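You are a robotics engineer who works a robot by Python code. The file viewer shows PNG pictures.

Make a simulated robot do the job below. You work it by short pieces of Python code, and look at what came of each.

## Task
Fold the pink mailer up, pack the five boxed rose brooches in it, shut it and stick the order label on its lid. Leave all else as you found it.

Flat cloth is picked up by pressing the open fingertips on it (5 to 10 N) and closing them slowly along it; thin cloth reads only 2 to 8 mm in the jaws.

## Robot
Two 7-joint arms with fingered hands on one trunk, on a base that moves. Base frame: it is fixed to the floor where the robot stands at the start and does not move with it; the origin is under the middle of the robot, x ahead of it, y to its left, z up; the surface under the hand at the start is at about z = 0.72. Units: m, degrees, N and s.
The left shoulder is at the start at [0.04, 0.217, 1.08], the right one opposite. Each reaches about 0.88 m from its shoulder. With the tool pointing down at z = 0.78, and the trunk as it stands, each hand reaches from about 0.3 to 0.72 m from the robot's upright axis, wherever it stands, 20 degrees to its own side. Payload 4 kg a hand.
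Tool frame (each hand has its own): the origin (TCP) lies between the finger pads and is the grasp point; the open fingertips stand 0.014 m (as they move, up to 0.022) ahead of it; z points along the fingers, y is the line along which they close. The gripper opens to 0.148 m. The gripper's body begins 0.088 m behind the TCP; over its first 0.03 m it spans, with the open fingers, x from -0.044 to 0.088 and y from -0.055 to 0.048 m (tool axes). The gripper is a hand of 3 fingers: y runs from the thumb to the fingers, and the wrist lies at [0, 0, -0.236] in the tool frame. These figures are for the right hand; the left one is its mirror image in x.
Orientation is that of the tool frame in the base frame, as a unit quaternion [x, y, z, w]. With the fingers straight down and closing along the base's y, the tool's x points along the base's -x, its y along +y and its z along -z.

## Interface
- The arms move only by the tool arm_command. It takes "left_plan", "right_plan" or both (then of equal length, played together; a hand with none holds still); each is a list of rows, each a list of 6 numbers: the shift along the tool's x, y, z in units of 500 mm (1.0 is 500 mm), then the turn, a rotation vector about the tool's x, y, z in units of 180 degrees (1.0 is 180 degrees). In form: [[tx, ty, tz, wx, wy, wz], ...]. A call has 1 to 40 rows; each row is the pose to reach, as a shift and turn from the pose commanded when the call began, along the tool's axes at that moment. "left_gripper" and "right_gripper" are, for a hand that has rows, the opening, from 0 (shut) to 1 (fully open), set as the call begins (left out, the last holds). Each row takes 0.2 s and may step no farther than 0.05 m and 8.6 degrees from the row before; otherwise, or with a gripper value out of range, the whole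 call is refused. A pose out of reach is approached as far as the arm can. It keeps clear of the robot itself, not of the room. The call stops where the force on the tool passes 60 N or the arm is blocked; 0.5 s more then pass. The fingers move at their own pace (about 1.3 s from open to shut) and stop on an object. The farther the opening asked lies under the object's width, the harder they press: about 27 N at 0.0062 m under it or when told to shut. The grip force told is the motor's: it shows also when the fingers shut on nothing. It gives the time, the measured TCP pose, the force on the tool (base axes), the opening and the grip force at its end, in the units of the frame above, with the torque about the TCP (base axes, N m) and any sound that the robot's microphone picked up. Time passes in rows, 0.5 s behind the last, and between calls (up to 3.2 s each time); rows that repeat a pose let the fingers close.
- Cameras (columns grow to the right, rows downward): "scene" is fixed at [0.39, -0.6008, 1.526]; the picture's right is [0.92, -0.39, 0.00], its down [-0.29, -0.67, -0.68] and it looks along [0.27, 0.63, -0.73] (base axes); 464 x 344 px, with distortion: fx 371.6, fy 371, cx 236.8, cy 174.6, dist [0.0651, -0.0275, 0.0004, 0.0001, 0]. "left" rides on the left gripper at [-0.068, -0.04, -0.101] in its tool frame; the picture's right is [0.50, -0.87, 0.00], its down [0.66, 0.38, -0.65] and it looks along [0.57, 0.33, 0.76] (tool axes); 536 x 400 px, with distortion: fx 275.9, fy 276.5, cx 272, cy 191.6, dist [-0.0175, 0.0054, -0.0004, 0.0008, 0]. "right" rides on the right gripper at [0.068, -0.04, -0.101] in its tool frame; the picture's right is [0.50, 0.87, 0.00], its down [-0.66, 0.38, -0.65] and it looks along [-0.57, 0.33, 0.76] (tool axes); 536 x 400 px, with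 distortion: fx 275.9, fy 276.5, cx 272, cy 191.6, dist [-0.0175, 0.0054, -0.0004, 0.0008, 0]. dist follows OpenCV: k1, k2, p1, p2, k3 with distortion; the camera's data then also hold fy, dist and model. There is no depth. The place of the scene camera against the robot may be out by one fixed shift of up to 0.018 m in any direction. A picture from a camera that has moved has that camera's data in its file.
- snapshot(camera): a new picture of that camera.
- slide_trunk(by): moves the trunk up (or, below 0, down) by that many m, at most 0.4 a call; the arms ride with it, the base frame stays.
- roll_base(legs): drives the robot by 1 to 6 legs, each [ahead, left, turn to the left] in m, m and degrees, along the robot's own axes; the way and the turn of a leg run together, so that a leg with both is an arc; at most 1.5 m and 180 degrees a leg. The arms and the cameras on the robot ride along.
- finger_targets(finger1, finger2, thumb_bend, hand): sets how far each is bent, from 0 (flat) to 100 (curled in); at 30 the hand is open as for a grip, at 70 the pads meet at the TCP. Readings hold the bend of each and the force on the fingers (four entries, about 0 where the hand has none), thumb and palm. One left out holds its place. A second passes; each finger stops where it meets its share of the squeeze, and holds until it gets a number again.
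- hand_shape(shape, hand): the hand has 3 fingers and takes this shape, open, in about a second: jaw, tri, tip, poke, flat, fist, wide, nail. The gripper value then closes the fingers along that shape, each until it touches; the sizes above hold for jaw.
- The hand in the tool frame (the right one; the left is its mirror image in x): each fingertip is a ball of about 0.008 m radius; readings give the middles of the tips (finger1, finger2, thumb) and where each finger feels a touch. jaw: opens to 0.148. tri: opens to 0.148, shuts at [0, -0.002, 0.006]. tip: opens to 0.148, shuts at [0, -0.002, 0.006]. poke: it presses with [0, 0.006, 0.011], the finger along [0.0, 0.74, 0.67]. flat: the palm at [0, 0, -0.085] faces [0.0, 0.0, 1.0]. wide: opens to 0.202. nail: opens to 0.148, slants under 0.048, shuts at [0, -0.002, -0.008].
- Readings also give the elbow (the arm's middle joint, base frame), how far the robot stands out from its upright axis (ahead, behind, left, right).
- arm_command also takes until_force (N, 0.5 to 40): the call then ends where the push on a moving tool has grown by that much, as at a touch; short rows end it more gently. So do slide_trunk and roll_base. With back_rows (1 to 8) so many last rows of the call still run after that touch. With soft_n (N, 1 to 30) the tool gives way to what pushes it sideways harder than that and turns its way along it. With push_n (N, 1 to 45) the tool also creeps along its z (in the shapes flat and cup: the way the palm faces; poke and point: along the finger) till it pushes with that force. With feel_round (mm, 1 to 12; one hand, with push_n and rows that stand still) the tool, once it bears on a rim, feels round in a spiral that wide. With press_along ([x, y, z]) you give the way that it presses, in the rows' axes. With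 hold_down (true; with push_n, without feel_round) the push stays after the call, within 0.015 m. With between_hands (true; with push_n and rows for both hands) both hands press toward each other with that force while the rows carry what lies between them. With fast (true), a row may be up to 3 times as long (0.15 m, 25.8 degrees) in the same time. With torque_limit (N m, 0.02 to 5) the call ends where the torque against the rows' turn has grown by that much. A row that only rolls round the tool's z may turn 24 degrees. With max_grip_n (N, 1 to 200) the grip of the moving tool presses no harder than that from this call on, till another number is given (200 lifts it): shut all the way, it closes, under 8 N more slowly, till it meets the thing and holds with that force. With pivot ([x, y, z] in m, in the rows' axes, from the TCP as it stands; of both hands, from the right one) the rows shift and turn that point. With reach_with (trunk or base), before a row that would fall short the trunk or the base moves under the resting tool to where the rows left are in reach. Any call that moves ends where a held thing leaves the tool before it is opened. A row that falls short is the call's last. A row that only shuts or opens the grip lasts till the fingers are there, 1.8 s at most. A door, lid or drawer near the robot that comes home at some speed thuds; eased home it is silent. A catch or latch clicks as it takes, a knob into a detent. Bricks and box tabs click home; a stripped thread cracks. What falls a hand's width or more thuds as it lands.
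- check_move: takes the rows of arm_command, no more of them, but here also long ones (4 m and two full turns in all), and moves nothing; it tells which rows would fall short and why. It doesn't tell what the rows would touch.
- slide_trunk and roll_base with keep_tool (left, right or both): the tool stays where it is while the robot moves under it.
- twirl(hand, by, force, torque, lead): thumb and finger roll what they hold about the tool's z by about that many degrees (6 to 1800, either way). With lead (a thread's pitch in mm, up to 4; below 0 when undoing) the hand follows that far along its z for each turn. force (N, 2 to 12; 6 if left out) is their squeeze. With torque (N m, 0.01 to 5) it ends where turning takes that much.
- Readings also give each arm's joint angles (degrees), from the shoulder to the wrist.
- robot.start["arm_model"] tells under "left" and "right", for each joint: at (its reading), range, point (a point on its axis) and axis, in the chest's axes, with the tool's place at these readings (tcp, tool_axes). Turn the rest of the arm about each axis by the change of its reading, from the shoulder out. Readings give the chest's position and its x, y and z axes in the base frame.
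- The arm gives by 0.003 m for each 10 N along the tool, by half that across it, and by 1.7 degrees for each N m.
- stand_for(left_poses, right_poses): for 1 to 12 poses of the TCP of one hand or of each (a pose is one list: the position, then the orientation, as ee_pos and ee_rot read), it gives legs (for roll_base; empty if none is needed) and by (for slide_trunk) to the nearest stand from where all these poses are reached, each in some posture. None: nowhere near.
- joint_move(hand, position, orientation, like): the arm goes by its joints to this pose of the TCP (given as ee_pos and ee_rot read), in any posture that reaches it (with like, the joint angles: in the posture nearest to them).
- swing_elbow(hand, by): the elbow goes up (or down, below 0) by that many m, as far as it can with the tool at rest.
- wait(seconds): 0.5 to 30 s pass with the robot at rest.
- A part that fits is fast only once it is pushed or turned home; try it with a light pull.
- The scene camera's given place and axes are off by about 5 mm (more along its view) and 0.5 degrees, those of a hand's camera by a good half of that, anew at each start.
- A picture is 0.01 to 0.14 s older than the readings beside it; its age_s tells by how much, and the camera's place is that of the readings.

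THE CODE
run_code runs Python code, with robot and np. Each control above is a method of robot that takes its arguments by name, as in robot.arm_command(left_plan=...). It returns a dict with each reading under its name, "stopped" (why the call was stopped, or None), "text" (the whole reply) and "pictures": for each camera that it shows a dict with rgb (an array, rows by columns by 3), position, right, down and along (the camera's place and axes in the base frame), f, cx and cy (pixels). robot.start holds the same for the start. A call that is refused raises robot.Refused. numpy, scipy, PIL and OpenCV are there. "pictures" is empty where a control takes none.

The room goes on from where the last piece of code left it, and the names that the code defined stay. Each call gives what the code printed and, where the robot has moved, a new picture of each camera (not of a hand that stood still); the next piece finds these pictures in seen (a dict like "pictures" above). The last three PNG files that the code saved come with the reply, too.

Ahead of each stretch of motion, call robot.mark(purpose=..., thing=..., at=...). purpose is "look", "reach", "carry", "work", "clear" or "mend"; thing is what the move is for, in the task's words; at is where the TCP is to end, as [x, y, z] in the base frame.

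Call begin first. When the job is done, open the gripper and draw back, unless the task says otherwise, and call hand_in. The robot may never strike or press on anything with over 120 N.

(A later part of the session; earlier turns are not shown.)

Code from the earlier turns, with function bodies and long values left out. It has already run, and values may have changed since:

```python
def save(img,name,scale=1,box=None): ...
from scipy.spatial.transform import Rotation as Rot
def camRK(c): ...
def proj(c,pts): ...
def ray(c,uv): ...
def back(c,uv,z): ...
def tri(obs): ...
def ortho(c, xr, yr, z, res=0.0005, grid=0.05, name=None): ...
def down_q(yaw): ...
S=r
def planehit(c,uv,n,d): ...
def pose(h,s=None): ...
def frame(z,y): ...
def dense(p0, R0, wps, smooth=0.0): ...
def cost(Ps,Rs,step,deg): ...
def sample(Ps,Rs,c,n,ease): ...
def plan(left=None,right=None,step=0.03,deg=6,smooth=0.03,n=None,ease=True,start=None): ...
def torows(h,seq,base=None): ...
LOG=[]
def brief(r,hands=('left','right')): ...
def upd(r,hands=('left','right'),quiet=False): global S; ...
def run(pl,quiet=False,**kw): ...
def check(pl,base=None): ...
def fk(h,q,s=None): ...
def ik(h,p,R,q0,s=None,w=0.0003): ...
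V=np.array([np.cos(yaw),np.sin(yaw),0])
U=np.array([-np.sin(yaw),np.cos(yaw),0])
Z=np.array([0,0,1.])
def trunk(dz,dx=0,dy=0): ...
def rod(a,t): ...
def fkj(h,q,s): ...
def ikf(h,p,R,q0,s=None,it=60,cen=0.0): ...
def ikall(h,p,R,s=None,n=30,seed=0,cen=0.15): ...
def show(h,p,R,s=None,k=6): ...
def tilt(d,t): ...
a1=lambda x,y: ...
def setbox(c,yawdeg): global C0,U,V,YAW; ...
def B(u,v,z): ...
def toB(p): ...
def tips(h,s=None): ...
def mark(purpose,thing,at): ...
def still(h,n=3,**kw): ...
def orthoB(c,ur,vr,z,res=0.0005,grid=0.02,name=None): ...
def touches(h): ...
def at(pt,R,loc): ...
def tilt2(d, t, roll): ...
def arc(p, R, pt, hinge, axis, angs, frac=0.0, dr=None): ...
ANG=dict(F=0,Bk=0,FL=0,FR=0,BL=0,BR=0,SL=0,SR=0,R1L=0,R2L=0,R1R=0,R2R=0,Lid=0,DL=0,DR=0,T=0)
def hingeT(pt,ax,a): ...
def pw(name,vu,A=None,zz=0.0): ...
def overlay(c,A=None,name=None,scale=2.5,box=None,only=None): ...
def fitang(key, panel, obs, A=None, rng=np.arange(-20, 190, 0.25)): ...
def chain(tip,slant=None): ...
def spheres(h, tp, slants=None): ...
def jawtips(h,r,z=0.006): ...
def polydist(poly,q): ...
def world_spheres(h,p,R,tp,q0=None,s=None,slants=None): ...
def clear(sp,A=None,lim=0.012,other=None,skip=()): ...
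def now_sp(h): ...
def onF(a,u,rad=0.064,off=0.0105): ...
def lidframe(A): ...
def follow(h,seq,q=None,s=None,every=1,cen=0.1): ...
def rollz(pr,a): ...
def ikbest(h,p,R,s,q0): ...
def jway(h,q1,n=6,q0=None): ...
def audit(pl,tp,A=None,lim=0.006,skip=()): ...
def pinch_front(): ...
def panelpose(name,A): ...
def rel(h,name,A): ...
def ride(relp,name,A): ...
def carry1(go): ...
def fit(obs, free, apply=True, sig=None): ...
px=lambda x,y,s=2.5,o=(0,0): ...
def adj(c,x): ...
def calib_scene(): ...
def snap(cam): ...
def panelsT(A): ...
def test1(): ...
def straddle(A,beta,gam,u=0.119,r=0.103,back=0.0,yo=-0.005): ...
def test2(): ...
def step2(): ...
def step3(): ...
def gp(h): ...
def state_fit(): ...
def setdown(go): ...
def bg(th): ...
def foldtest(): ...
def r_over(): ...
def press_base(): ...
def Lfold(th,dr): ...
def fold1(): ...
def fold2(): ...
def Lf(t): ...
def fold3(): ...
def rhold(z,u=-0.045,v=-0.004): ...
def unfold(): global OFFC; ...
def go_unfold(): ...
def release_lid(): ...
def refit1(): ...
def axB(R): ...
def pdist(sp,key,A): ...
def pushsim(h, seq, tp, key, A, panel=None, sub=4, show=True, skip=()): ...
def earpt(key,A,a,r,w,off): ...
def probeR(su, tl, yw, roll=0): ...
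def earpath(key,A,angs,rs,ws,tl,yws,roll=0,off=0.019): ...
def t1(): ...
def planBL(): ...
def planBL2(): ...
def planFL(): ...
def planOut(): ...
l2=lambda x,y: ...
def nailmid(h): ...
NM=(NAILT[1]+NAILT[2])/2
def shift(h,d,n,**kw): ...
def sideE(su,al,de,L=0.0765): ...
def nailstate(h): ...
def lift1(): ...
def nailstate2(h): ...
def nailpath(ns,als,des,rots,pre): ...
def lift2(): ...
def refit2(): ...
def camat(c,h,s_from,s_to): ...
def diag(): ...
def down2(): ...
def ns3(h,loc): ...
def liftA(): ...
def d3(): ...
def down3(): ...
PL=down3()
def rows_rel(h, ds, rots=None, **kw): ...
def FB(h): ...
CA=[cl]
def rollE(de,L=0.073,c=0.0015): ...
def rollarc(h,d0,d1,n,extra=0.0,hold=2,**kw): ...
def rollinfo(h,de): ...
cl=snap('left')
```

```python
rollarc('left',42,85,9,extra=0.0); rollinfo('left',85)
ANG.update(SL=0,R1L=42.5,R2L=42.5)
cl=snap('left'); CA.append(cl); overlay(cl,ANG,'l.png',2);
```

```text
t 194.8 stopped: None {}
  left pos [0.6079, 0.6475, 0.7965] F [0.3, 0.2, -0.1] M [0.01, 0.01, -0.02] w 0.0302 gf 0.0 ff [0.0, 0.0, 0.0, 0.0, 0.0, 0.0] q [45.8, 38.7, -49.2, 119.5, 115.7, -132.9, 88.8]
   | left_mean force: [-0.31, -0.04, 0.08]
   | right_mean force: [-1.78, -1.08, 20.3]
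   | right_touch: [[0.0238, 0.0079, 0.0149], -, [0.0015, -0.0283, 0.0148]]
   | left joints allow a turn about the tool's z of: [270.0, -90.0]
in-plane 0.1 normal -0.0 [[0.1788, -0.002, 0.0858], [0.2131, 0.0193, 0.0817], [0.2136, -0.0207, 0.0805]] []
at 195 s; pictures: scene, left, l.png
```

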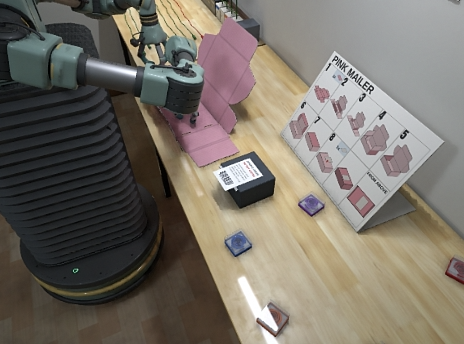

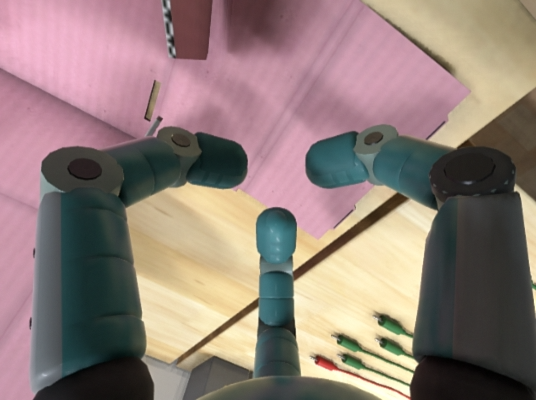

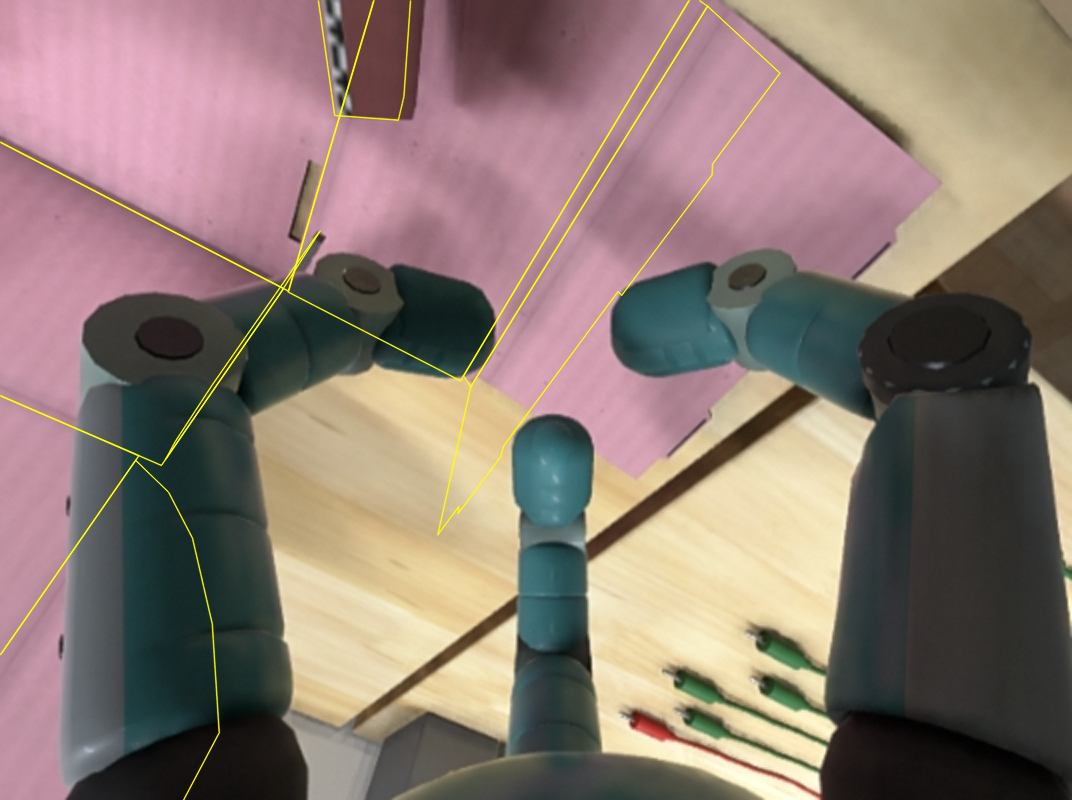

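```python
def d4():
    for de in (0,5,10,15,20,25,30):
        A=dict(ANG,SL=0,R1L=de/2,R2L=de/2)
        print(de,(proj(cl,pw('R2L',[(-0.071,0.275),(0.071,0.275)],A)+0.003*U-0.001*V)*2+0.5).round(0).tolist())
d4()
ANG.update(R1L=5,R2L=5)
orthoB(cl,(0.10,0.31),(-0.1,0.1),0.0,res=0.00025,grid=0.01,name='o.png');
```

```text
0 [[914.0, 172.0], [635.0, 456.0]]
5 [[923.0, 178.0], [634.0, 467.0]]
10 [[931.0, 184.0], [633.0, 477.0]]
15 [[938.0, 188.0], [630.0, 487.0]]
20 [[944.0, 192.0], [626.0, 497.0]]
25 [[948.0, 195.0], [620.0, 506.0]]
30 [[950.0, 196.0], [613.0, 515.0]]
at 195 s; pictures: o.png
```

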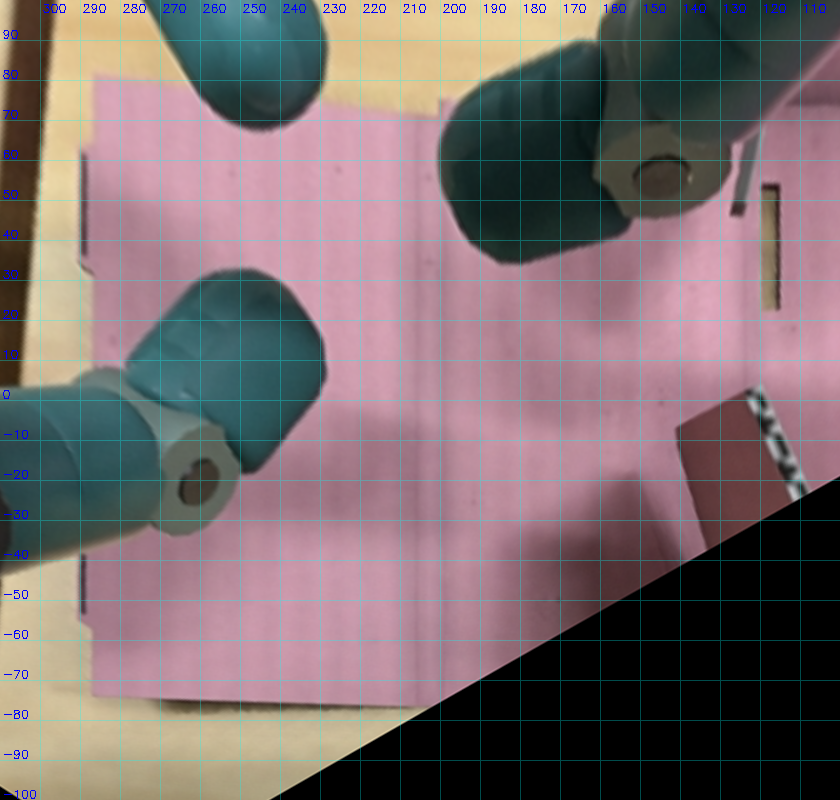

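```python
ANG.update(SL=0,R1L=5.7,R2L=5.7)
mark('reach','left side flap of the pink mailer',B(0.257,0,0.028))
upd(robot.finger_targets(finger1=58,finger2=58,thumb_bend=58,hand='left'),('left',))
print(S['left_fingertips'],S['left_bend'],S['left_shape'])
def planPinch():
    T=np.array(S['left_fingertips']); m=(T[1]+T[2])/2; R=tilt2(-U,50,-60)
    w=[at(B(0.275,0,0.05),tilt2(-U,35,-60),m),at(B(0.302,0,0.022),R,m)]
    a=plan(left=w,step=0.018,smooth=0.016,ease=False)['left']
    b=[at(B(u,0,z),R,m) for u,z in ((0.298,0.012),(0.29,0.0078),(0.283,0.0072),(0.277,0.0075),(0.272,0.009),(0.268,0.011),(0.264,0.0135))]
    return {'left':a+b}
PL=planPinch(); audit(PL,{},ANG,0.004); follow('left',PL['left'],every=4); check(PL)
```

```text
t 196.3 stopped: None {}
  left pos [0.6078, 0.6475, 0.7964] F [-0.3, 0.3, 0.5] M [0.02, 0.0, -0.01] w 0.0284 gf 0.0 ff [0.0, 0.0, 0.1, 0.1, 0.1, 0.0] q [45.8, 38.7, -49.2, 119.5, 115.7, -132.9, 88.8]
   | left_mean force: [0.01, -0.02, -0.24]
   | right_mean force: [-2.14, -0.59, 20.42]
   | right_touch: [[0.0262, 0.0101, 0.0157], -, [0.0015, -0.0274, 0.0148]]
[[-0.0248, 0.0139, 0.0034], [0.025, 0.0142, 0.0039], [0.001, -0.0211, -0.0028]] [60.0, 60.0, 56.0] fingers
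audit 14 rows:
  7 l: f2-tip:table=2
  8 l: f2-tip:table=-2
  9 l: f2-tip:table=-3 th-tip:R2L=0 f2-tip:R2L=3
  10 l: th-tip:R2L=-4 f2-tip:table=-2 f2-tip:R2L=-0
  11 l: th-tip:R2L=-8 f2-tip:R2L=-4 f2-tip:table=-1 f2-mid:R2L=4
  12 l: th-tip:R2L=-8 f2-tip:R2L=-7 f2-mid:R2L=0 f2-tip:table=1
  13 l: f2-tip:R2L=-9 th-tip:R2L=-4 f2-mid:R2L=-1 f2-tip:table=4
0 [0.606 0.662 0.793] [  42.   43.  -45.  119.  111. -122.   76.] 0.0 [0.43 0.93 0.93]
4 [0.598 0.717 0.775] [ 20.  55. -26. 110. 115. -89.  33.] 0.0 [0.33 0.99 0.93]
8 [0.597 0.728 0.74 ] [ 11.  52. -20.  98. 124. -85.  12.] 0.0 [0.31 0.97 0.91]
12 [0.599 0.706 0.743] [ 13.  50. -21. 101. 121. -84.  15.] 0.0 [0.31 0.97 0.9 ]
13 [0.6   0.702 0.746] [ 13.  50. -22. 101. 121. -83.  16.] 0.0 [0.31 0.97 0.9 ]
every row is in reach
left fingertips at the last pose, as now bent (base frame): [[0.601, 0.682, 0.766], [0.623, 0.712, 0.733], [0.58, 0.711, 0.741]]
at 196 s; pictures: scene
```

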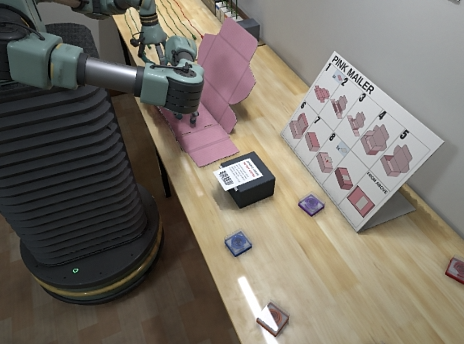

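```python
upd(robot.wait(seconds=0.5),('left',))
print(S['left_fingertips'],S['left_bend'],S['left_shape'])
print([ (r['t'],r['left_bend'],r['left_fingertips']) for r in LOG[-6:-2]])
```

```text
t 196.8 stopped: None {}
  left pos [0.6078, 0.6476, 0.7964] F [-0.1, 0.9, -0.6] M [-0.05, 0.01, 0.0] w 0.0394 gf 0.1 ff [0.1, 0.1, 0.0, 0.1, 0.0, 0.0] q [45.8, 38.7, -49.2, 119.5, 115.7, -132.9, 88.8]
   | left_mean force: [-0.47, 0.27, -0.3]
   | right_mean force: [-2.38, -0.61, 19.65]
   | right_touch: [[0.0252, 0.0092, 0.0155], -, [0.0009, -0.0283, 0.0151]]
[[-0.0275, 0.016, 0.0057], [0.027, 0.0159, 0.0059], [0.0004, -0.0322, 0.0053]] [57.0, 57.0, 57.0] fingers
[(188.0, [67.0, 67.0, 55.0], [[-0.0202, 0.0114, -0.0081], [0.0197, 0.0107, -0.0082], [0.0004, -0.0227, -0.0078]]), (189.8, [67.0, 66.0, 56.0], [[-0.0202, 0.0114, -0.0081], [0.0211, 0.0116, -0.0078], [0.0004, -0.0227, -0.0078]]), (192.5, [67.0, 68.0, 56.0], [[-0.0202, 0.0114, -0.0081], [0.0192, 0.0107, -0.0095], [0.0004, -0.0227, -0.0078]]), (194.8, [67.0, 66.0, 56.0], [[-0.0202, 0.0114, -0.0081], [0.0204, 0.0119, -0.009], [0.0004, -0.0227, -0.0078]])]
at 197 s; pictures: scene, left
```

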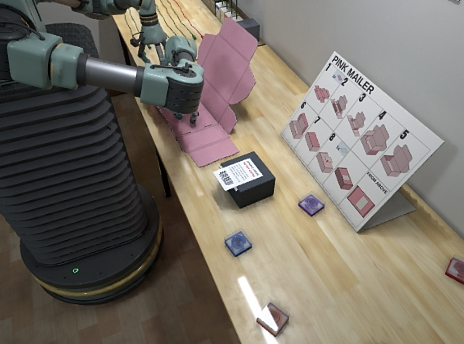

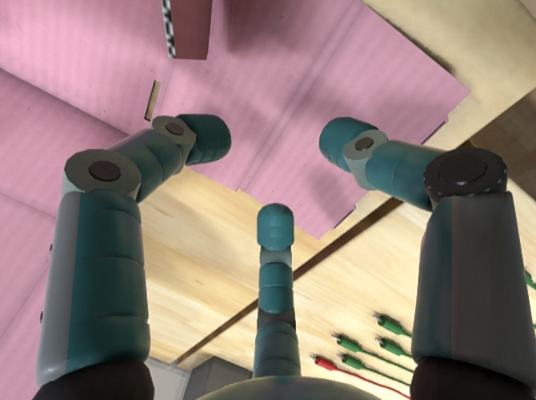

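```python
def planPinch():
    T=jawtips('left',0.032); m=(T[1]+T[2])/2; R=tilt2(-U,50,-60)
    w=[at(B(0.275,0,0.05),tilt2(-U,35,-60),m),at(B(0.300,0,0.022),R,m)]
    a=plan(left=w,step=0.018,smooth=0.016,ease=False)['left']
    b=[at(B(u,0,z),R,m) for u,z in ((0.297,0.013),(0.291,0.0086),(0.284,0.0078),(0.278,0.0078),(0.273,0.009),(0.268,0.011),(0.264,0.0135))]
    return {'left':a+b}
PL=planPinch(); audit(PL,{},ANG,0.003)
run(PL); print(toB(tips('left')).round(4),touches('left'),FB('left'))
cl=snap('left'); overlay(cl,dict(ANG,R1L=12,R2L=12),'l.png',2);
```

```text
audit 14 rows:
  8 l: f2-tip:table=2 th-tip:table=2
  9 l: f2-tip:R2L=0 th-tip:R2L=1 f2-tip:table=1 th-tip:table=1
  10 l: f2-tip:R2L=-3 th-tip:R2L=-2 f2-tip:table=1 th-tip:table=1
  11 l: f2-tip:R2L=-7 th-tip:R2L=-6 f2-tip:table=3 th-tip:table=3
  12 l: th-tip:R2L=-9 f2-tip:R2L=-9
  13 l: th-tip:R2L=-8 f2-tip:R2L=-8
t 200.2 stopped: None {}
  left pos [0.6022, 0.7054, 0.7526] F [-1.1, 0.3, 0.1] M [0.0, -0.02, -0.02] w 0.0404 gf 0.1 ff [0.0, 0.0, 0.0, 0.1, 0.3, 0.1] q [9.5, 36.4, -1.9, 101.6, 121.3, -109.9, 28.7]
   | left_touch: [-, -, [-0.0058, -0.0343, -0.0096]]
   | right_touch: [-, -, [0.0024, -0.0264, 0.0143]]
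   | left joints allow a turn about the tool's z of: [230.0, -160.0]
[[ 0.2339 -0.0006  0.0512]
 [ 0.2641  0.0266  0.0149]
 [ 0.2651 -0.0278  0.0142]] [None, None, array([ 0.2741, -0.0332,  0.0276])] [ 0.4 -1.1  0.1]
at 200 s; pictures: scene, left, l.png
```

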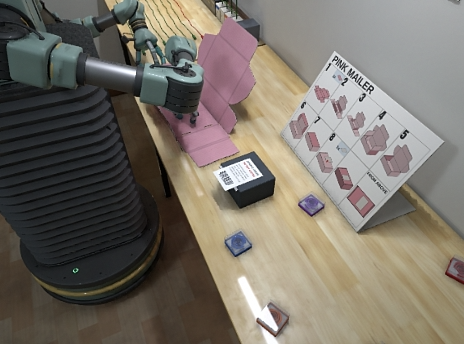

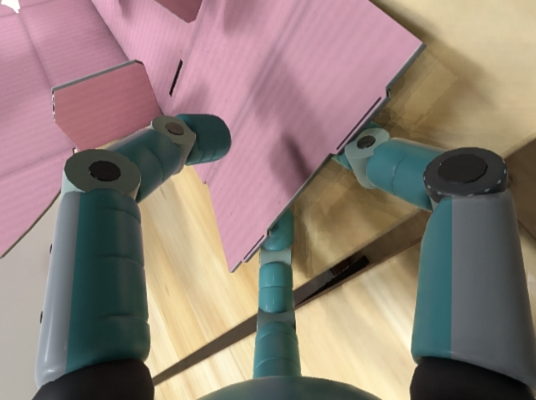

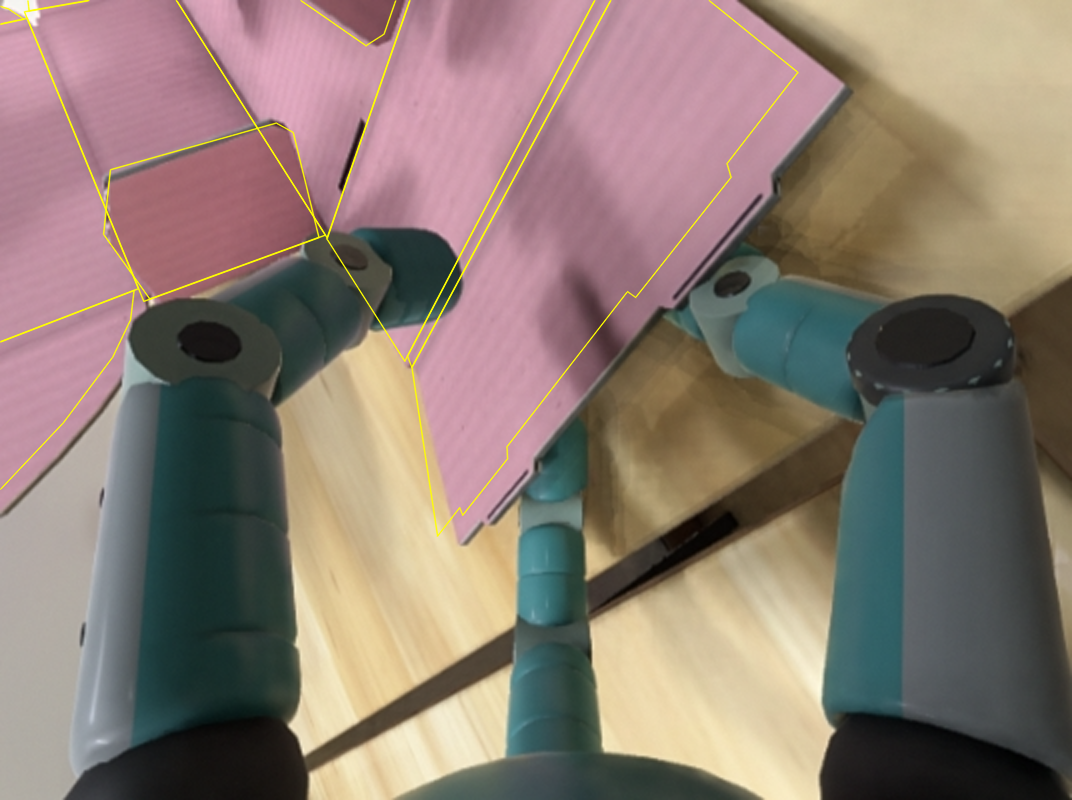

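```python
upd(robot.finger_targets(finger1=74,finger2=74,thumb_bend=74,hand='left'),('left',))
print(S['left_fingertips'],S['left_bend'],S['left_shape'])
print(toB(tips('left')).round(4),touches('left'),FB('left'))
cl=snap('left'); overlay(cl,dict(ANG,R1L=15,R2L=15),'l.png',2);
```

```text
t 201.7 stopped: None {}
  left pos [0.6044, 0.7056, 0.7512] F [-1.4, -1.9, 0.2] M [-0.08, -0.04, 0.01] w 0.0006 gf 11.3 ff [9.1, 0.0, 0.0, 0.0, 13.5, 0.1] q [9.4, 36.3, -1.8, 101.6, 121.3, -109.9, 28.6]
   | left_mean force: [-0.39, 0.06, -0.12]
   | left_touch: [[-0.0059, 0.0054, 0.0066], -, [-0.001, 0.0002, 0.0022]]
   | right_mean force: [-1.94, -1.27, 19.91]
   | right_touch: [-, -, [0.0014, -0.0265, 0.0137]]
[[-0.0107, 0.0068, 0.006], [0.0061, 0.0049, 0.0039], [-0.0007, -0.0046, 0.0047]] [68.0, 70.0, 72.0] fingers
[[ 0.246   0.002   0.035 ]
 [ 0.2575  0.0088  0.0245]
 [ 0.2562 -0.0028  0.0249]] [array([0.2486, 0.0032, 0.0309]), None, array([0.2564, 0.0012, 0.0285])] [-1.7 -1.6  0.2]
at 202 s; pictures: scene, left, l.png
```

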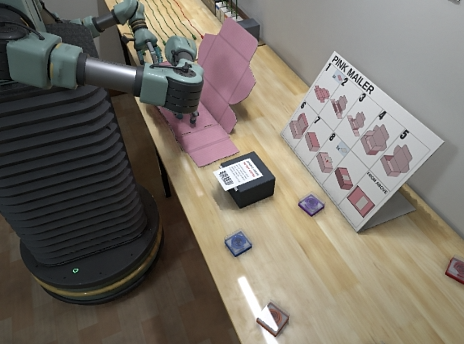

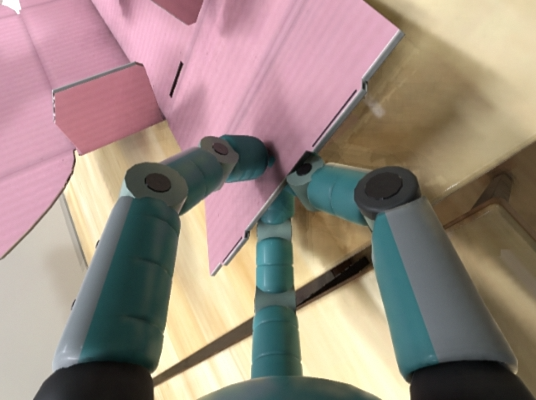

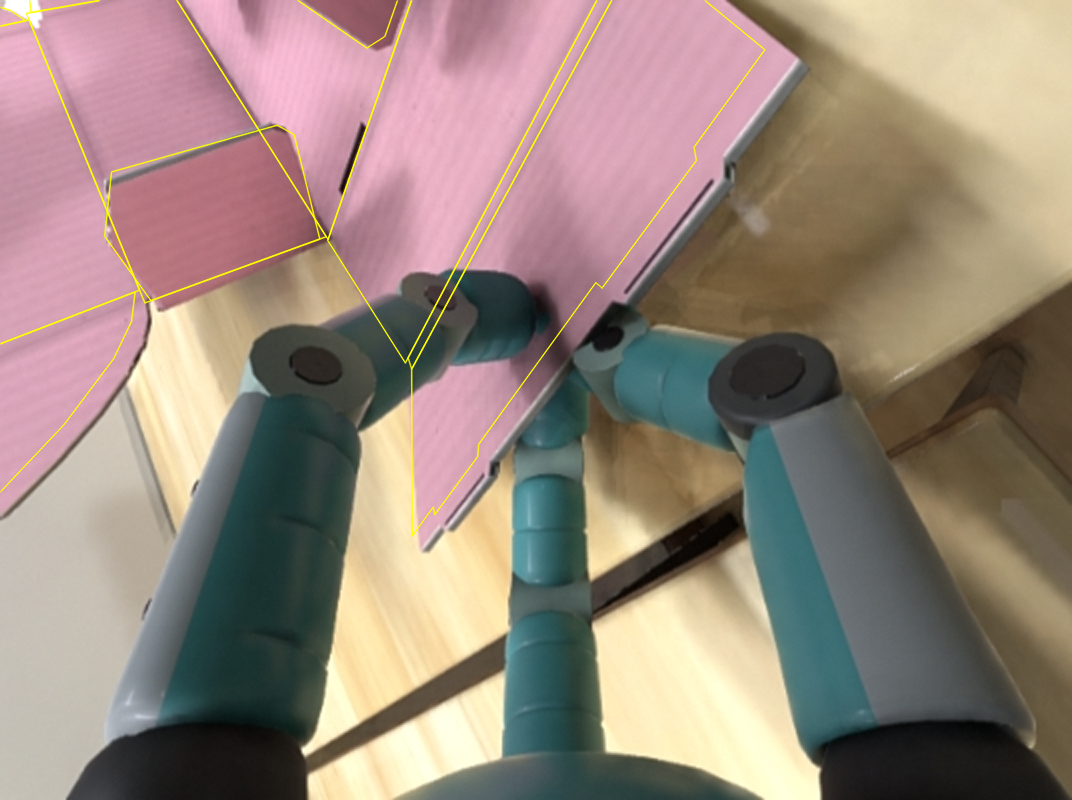

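```python
def pinchstate(h,H=0.002):
    p,R=pose(h); su=1 if h=='left' else -1
    t=np.mean([x for x in touches(h) if x is not None],0); d=np.array([su*t[0]-0.1985-H,t[2]+0.0009])
    return dict(loc=R.inv().apply(B(*t)-p),dv=V*t[1]+su*U*H,su=su,L=np.linalg.norm(d)-0.003,de=np.degrees(np.arctan2(d[1],d[0])))
def handR(su,tl,lean=0):
    # tl: back of the hand leans outward (away from the box); lean: toward the robot
    return Rot.from_rotvec(U*np.radians(-lean))*tilt2(-su*U,tl,-60*su)
def pinchpath(ps,keys,n):
    K=np.array(keys,float); t=np.linspace(0,1,len(K)); from scipy.interpolate import PchipInterpolator as Pc
    P_=np.array([sideE(ps['su'],k[0],k[1],ps['L']) for k in K]); s=np.r_[0,np.cumsum(np.linalg.norm(np.diff(P_,axis=0),axis=1))]; s/=s[-1]
    Q=Pc(s,K)(np.linspace(0,1,n+1)[1:])
    return [at(sideE(ps['su'],q[0],q[1],ps['L'])+ps['dv'],handR(ps['su'],q[2],q[3]),ps['loc']) for q in Q],Q
PS=pinchstate('left'); print(PS)
print(axB(handR(1,0,20))[2])
SQ,QQ=pinchpath(PS,[(0,PS['de'],50,0),(2,55,32,0),(7,80,12,2),(15,92,2,4),(35,80,-3,8),(55,65,-6,12),(72,52,-7,15),(85,45,-8,18)],22)
PL={'left':SQ}
print(QQ.round(0)[::3])
audit(PL,{},lambda i:dict(ANG,SL=QQ[i,0],R1L=QQ[i,1]/2,R2L=QQ[i,1]/2),0.008,skip=('R2L',)); follow('left',PL['left'],every=4); check(PL)
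```

```text
{'loc': array([-0.0035,  0.0028,  0.0044]), 'dv': array([0.0019, 0.0022, 0.    ]), 'su': 1, 'L': np.float64(0.05736467577089732), 'de': np.float64(30.48096104930799)}
[-0.    0.34 -0.94]
[[ 0. 38. 45.  0.]
 [ 3. 59. 29.  0.]
 [ 7. 79. 13.  2.]
 [15. 92.  2.  4.]
 [33. 81. -3.  8.]
 [51. 68. -6. 11.]
 [69. 54. -7. 14.]
 [85. 45. -8. 18.]]
audit 22 rows:
  18 l: palm:other wrist=38
  19 l: palm:other wrist=29
  20 l: palm:other wrist=21
  21 l: palm:other wrist=13
0 [0.605 0.701 0.759] [  13.   40.   -8.  105.  117. -107.   33.] 0.0 [0.32 0.92 0.86]
4 [0.608 0.675 0.786] [  35.   48.  -39.  117.  108. -107.   61.] 0.0 [0.4  0.95 0.93]
8 [0.611 0.64  0.801] [  62.   42.  -72.  120.  107. -115.   87.] 0.0 [0.49 0.92 1.  ]
12 [0.614 0.615 0.825] [  79.   35.  -91.  122.  108. -112.  100.] 0.0 [0.54 0.88 1.07]
16 [0.617 0.585 0.844] [  90.   27. -101.  122.  108. -109.  109.] 0.0 [0.57 0.83 1.12]
20 [0.62  0.551 0.851] [  94.   19. -106.  121.  107. -107.  116.] 0.0 [0.58 0.78 1.15]
21 [0.621 0.542 0.85 ] [  95.   16. -107.  120.  106. -107.  118.] 0.0 [0.59 0.77 1.15]
every row is in reach
left fingertips at the last pose, as now bent (base frame): [[0.625, 0.53, 0.843], [0.628, 0.546, 0.85], [0.618, 0.544, 0.846]]
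at 202 s; pictures: scene
```

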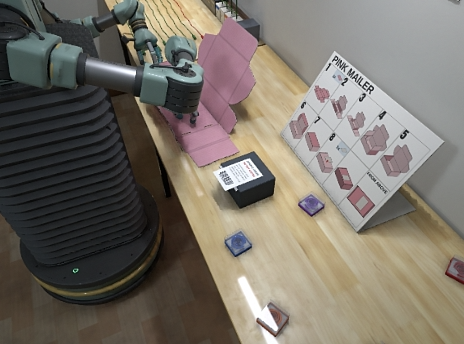

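```python
mark('work','left side wall of the pink mailer',SQ[-1][0])
run({'left':SQ[:14]})
print(QQ[13],touches('left'),FB('left'),FB('right'))
ANG.update(SL=QQ[13,0],R1L=QQ[13,1]/2,R2L=QQ[13,1]/2)
cs=snap('scene'); cl=snap('left'); cr=snap('right')
overlay(cs,ANG,'s.png',6,(110,0,310,180)); overlay(cl,ANG,'l.png',2); overlay(cr,ANG,'r.png',2);
```

```text
t 203.8 stopped: stopped in row 9 (left hand): the held thing left the tool; the commanded pose is now the measured one {}
  left pos [0.6077, 0.6625, 0.7947] F [1.3, 1.4, 0.4] M [-0.04, 0.0, -0.02] w 0.0 gf 7.6 ff [5.3, 0.0, 0.0, 0.0, 10.9, 0.0] q [38.1, 41.6, -39.6, 121.2, 111.3, -126.2, 79.3]
   | left_touch: [[-0.005, 0.004, 0.0059], -, [-0.001, -0.0007, 0.0042]]
   | right_touch: [-, -, [0.0016, -0.0281, 0.0154]]
   | left joints allow a turn about the tool's z of: [270.0, -100.0]
   | stopped in row 9 (left hand): the held thing left the tool; the commanded pose is now the measured one
[39.2753 77.0188 -3.7873  8.8642] [array([0.2079, 0.0012, 0.0687]), None, array([ 0.2139, -0.0009,  0.0687])] [1.2 1.4 0.4] [-0.9 -1.5 19.3]
at 204 s; pictures: scene, left, s.png, l.png, r.png
```

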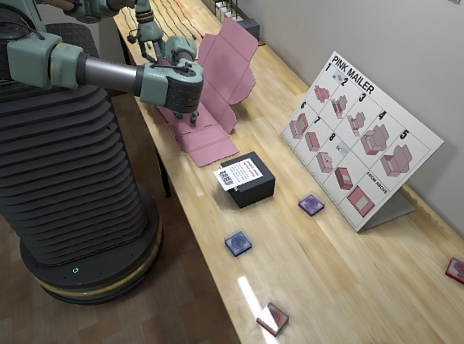

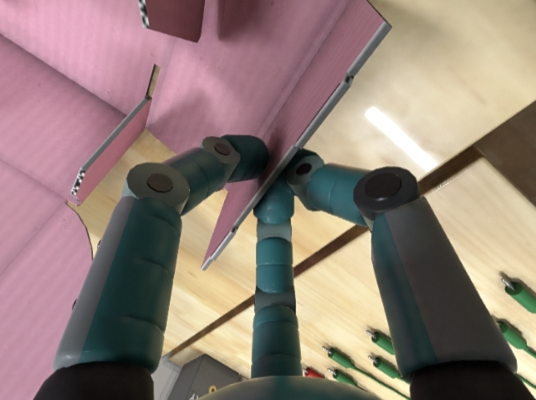

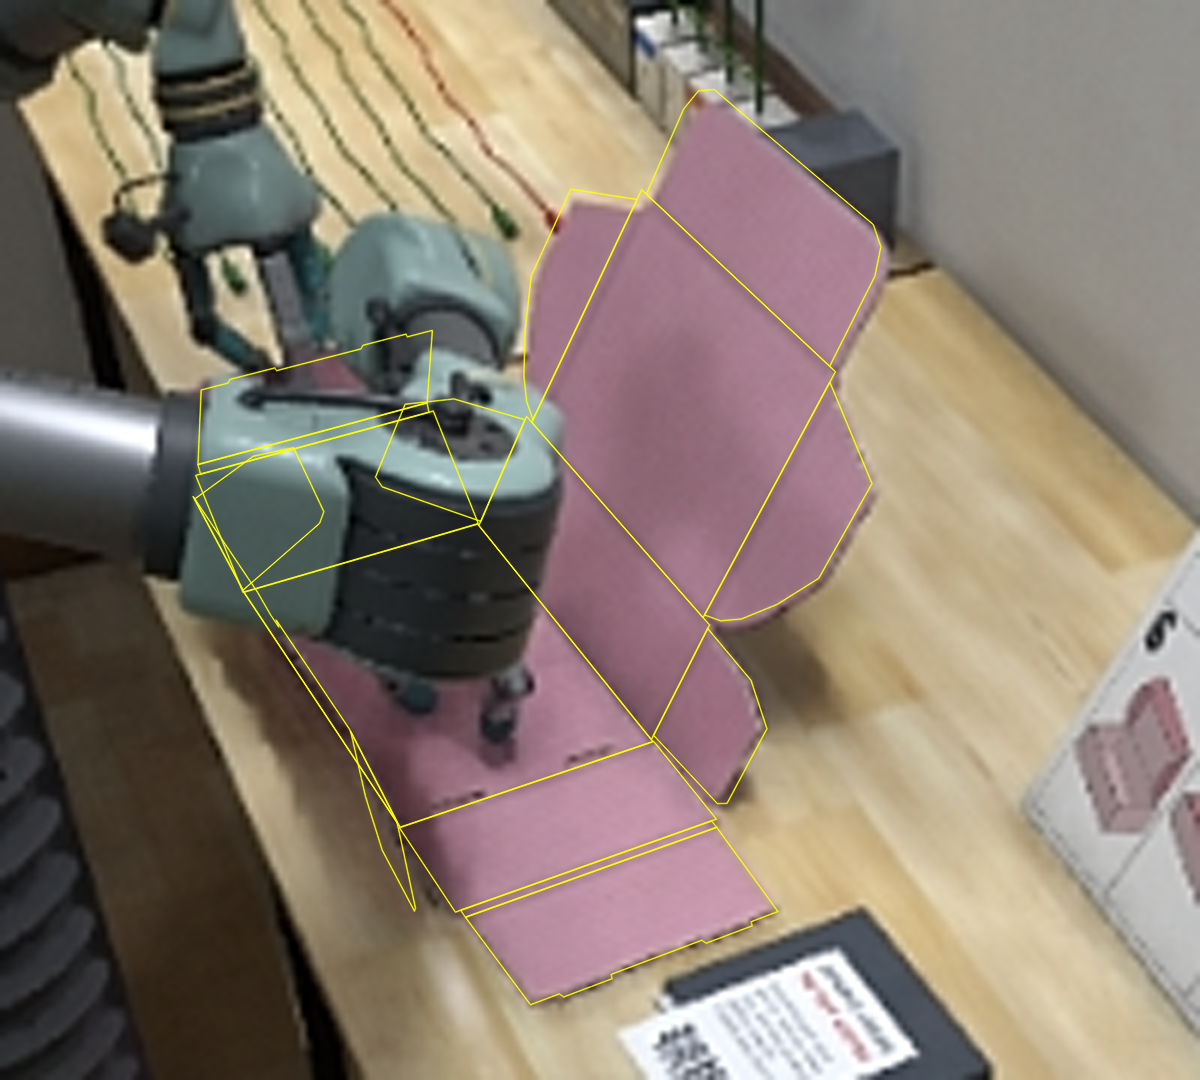

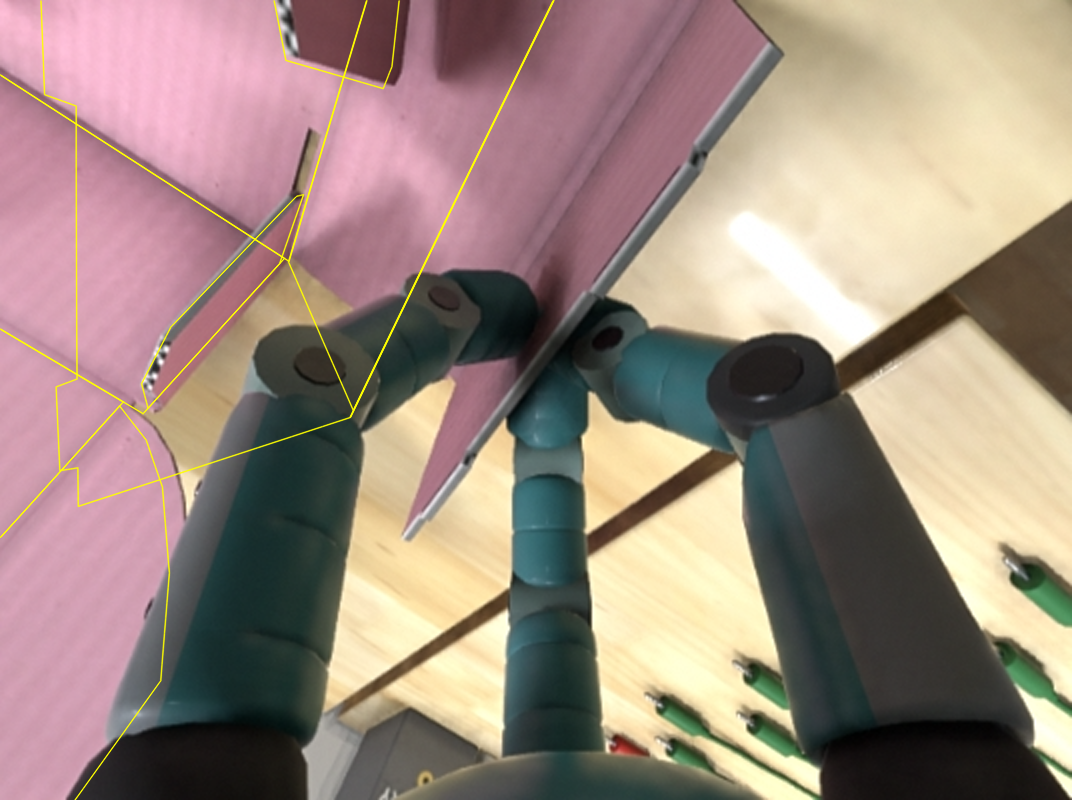

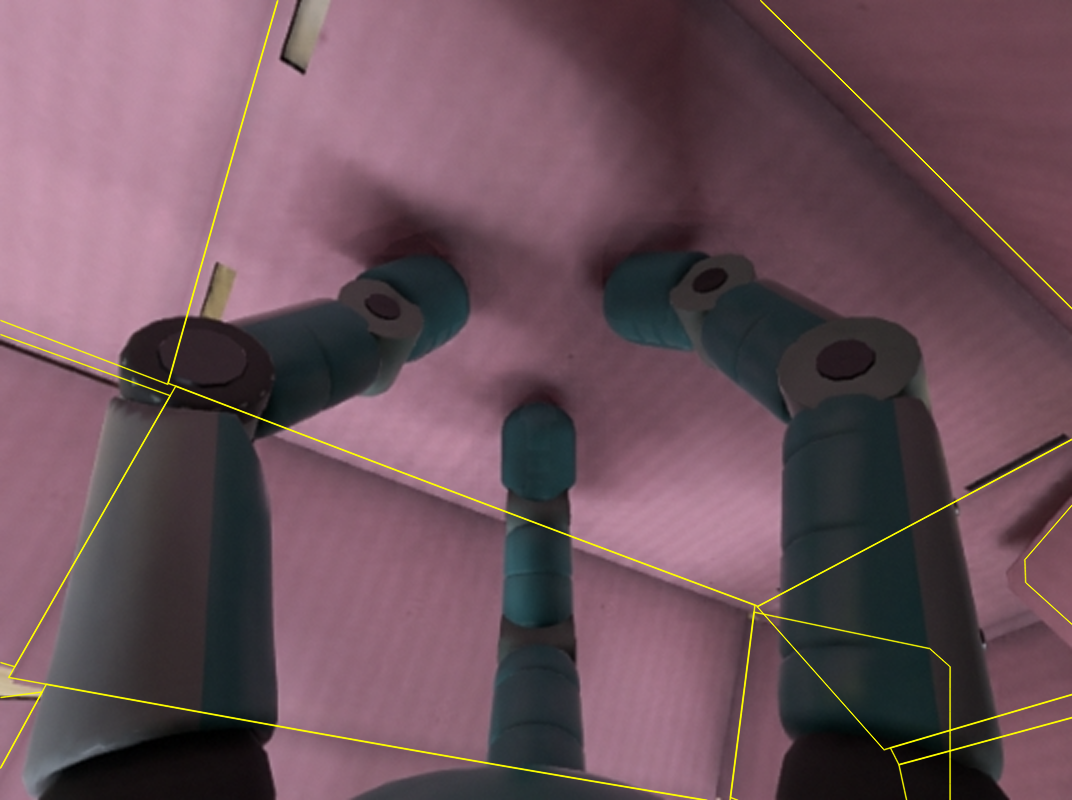

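```python
def nearest(h,seq):
    p,R=pose(h); return int(np.argmin([np.linalg.norm(q-p) for q,_ in seq]))
i0=nearest('left',SQ); print(i0,np.linalg.norm(SQ[i0][0]-pose('left')[0]))
run({'left':SQ[i0+1:14]})
i0=nearest('left',SQ)
print(i0,QQ[i0],touches('left'),FB('left'),FB('right'))
ANG.update(SL=QQ[i0,0],R1L=QQ[i0,1]/2,R2L=QQ[i0,1]/2)
cs=snap('scene'); cl=snap('left'); cr=snap('right')
overlay(cs,ANG,'s.png',6,(110,0,310,180)); overlay(cl,ANG,'l.png',2); overlay(cr,ANG,'r.png',2);
```

```text
6 0.0045675605811238565
t 204.8 stopped: stopped in row 2 (left hand): the held thing left the tool; the commanded pose is now the measured one {}
  left pos [0.6077, 0.6622, 0.7944] F [2.3, 1.3, 0.7] M [-0.03, -0.02, -0.03] w 0.0004 gf 7.0 ff [4.8, 0.1, 0.1, 0.1, 9.7, 0.0] q [39.1, 41.9, -41.1, 120.9, 111.3, -125.6, 79.5]
   | left_touch: [[-0.005, 0.0042, 0.0051], -, [-0.0007, -0.0013, 0.004]]
   | right_touch: [[0.0236, 0.0078, 0.0149], -, [0.003, -0.0287, 0.0133]]
   | left joints allow a turn about the tool's z of: [270.0, -100.0]
   | stopped in row 2 (left hand): the held thing left the tool; the commanded pose is now the measured one
6 [ 6.5668 78.7227 13.0475  1.8479] [array([0.2077, 0.0013, 0.0691]), None, array([ 0.2143, -0.0014,  0.0685])] [1.  2.4 0.7] [-1.4 -2.  18.9]
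at 205 s; pictures: scene, s.png, l.png, r.png
```

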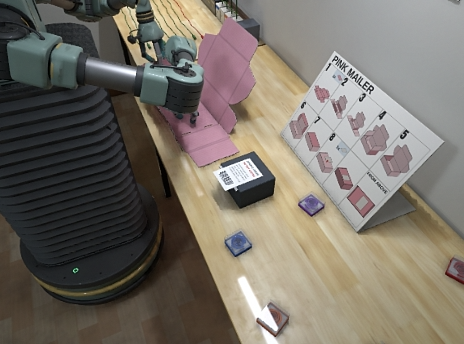

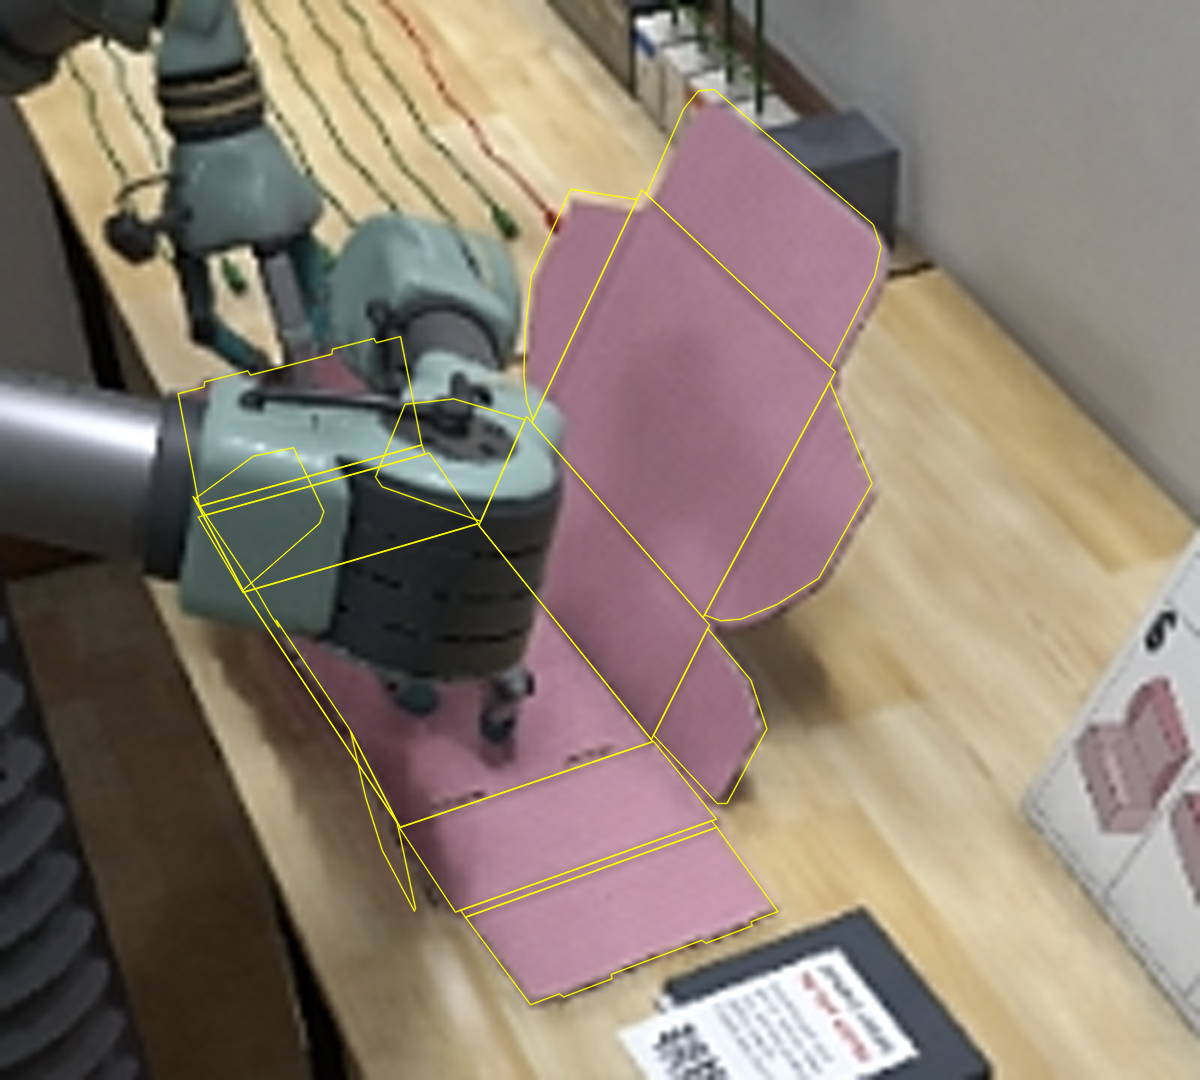

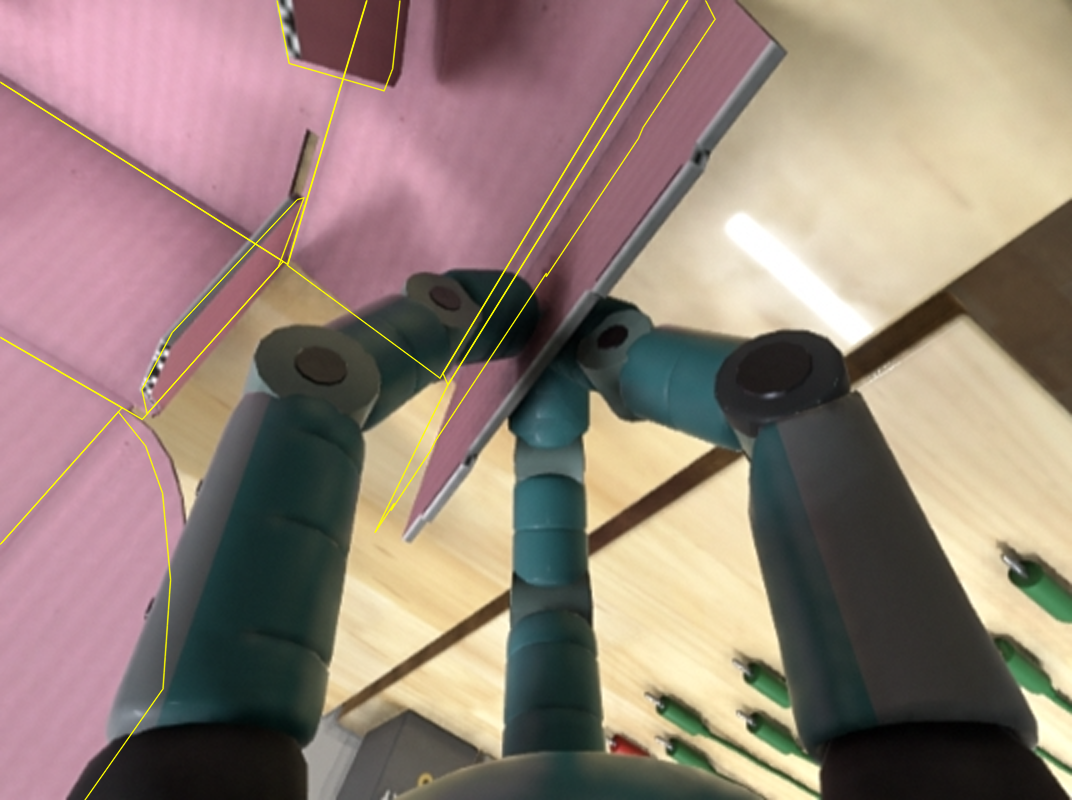

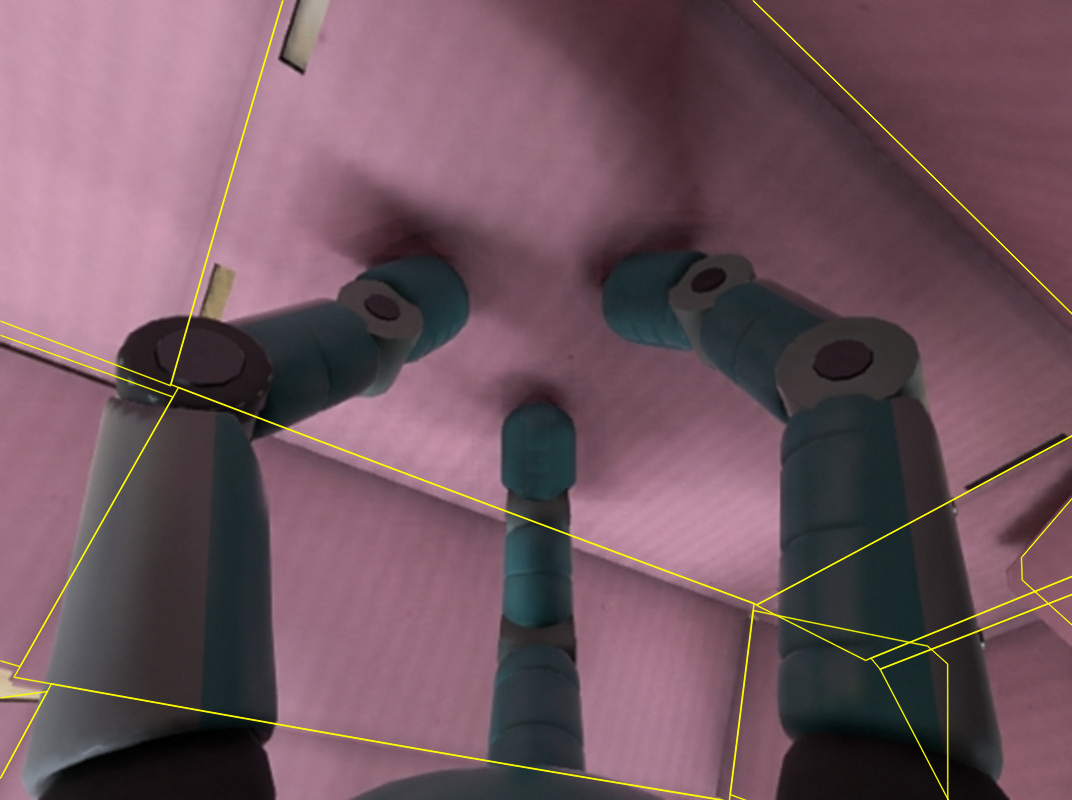

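```python
upd(robot.finger_targets(finger1=82,finger2=65,hand='left'),('left',))
print(S['left_fingertips'],S['left_bend'],S['left_shape'])
print(toB(tips('left')).round(4),touches('left'),FB('left'))
```

```text
t 206.0 stopped: None {}
  left pos [0.6063, 0.6619, 0.7932] F [-1.3, 0.6, 1.1] M [0.01, 0.0, -0.01] w 0.0002 gf 8.7 ff [8.3, 0.1, 0.0, 0.0, 9.5, 0.1] q [38.7, 42.0, -40.8, 121.0, 111.2, -125.3, 79.0]
   | left_mean force: [-1.11, 1.14, 0.04]
   | left_touch: [[-0.0046, 0.0047, 0.0048], -, [-0.0054, -0.0002, 0.0036]]
   | right_mean force: [-1.18, -0.59, 19.6]
   | right_touch: [[0.0244, 0.0076, 0.0146], -, [0.0016, -0.0277, 0.0135]]
[[-0.0102, 0.0065, 0.0048], [0.0151, 0.0091, 0.0062], [0.0, -0.0021, 0.0023]] [68.0, 65.0, 72.0] fingers
[[ 0.2022 -0.0008  0.0696]
 [ 0.2219  0.0141  0.0634]
 [ 0.2155 -0.0032  0.0687]] [array([0.2077, 0.0005, 0.0682]), None, array([ 0.2097, -0.0042,  0.0688])] [ 0.7 -1.2  1.1]
at 206 s; pictures: scene
```

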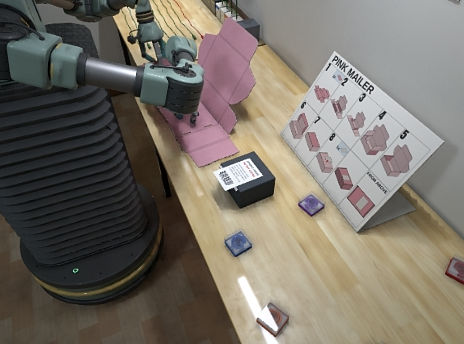

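```python
def runto(h,seq,j,tries=3,**kw):
    for k in range(tries):
        i=nearest(h,seq)
        if i>=j: break
        r=run({h:seq[i+1:j+1]},**kw)
        if not r['stopped'] or 'held thing' not in r['stopped']: break
        if min(np.sort(r[h+'_finger forces'])[-2:])<2: break
    return nearest(h,seq)
i0=runto('left',SQ,13,tries=1)
print(i0,QQ[i0],touches('left'),FB('left'),FB('right'))
ANG.update(SL=QQ[i0,0],R1L=QQ[i0,1]/2,R2L=QQ[i0,1]/2)
cs=snap('scene'); cl=snap('left'); cr=snap('right')
overlay(cl,ANG,'l.png',2); overlay(cr,ANG,'r.png',2);
```

```text
t 208.1 stopped: None {}
  left pos [0.6153, 0.6084, 0.8321] F [-2.5, 2.1, 1.8] M [0.11, 0.1, -0.04] w 0.0008 gf 9.9 ff [8.7, 0.0, 0.0, 0.0, 11.6, 0.1] q [65.8, 31.1, -72.5, 122.9, 119.3, -140.0, 114.7]
   | left_touch: [[-0.0081, 0.005, 0.0049], -, [-0.0048, -0.0017, 0.0104]]
   | right_touch: [[0.0238, 0.0093, 0.015], -, [0.0028, -0.028, 0.0141]]
   | left joints allow a turn about the tool's z of: [300.0, -70.0]
13 [39.2753 77.0188 -3.7873  8.8642] [array([0.1518, 0.0027, 0.1047]), None, array([ 0.1583, -0.0006,  0.099 ])] [ 2.4 -2.3  1.8] [ 0.1 -0.1 18.5]
at 208 s; pictures: scene, left, l.png, r.png
```

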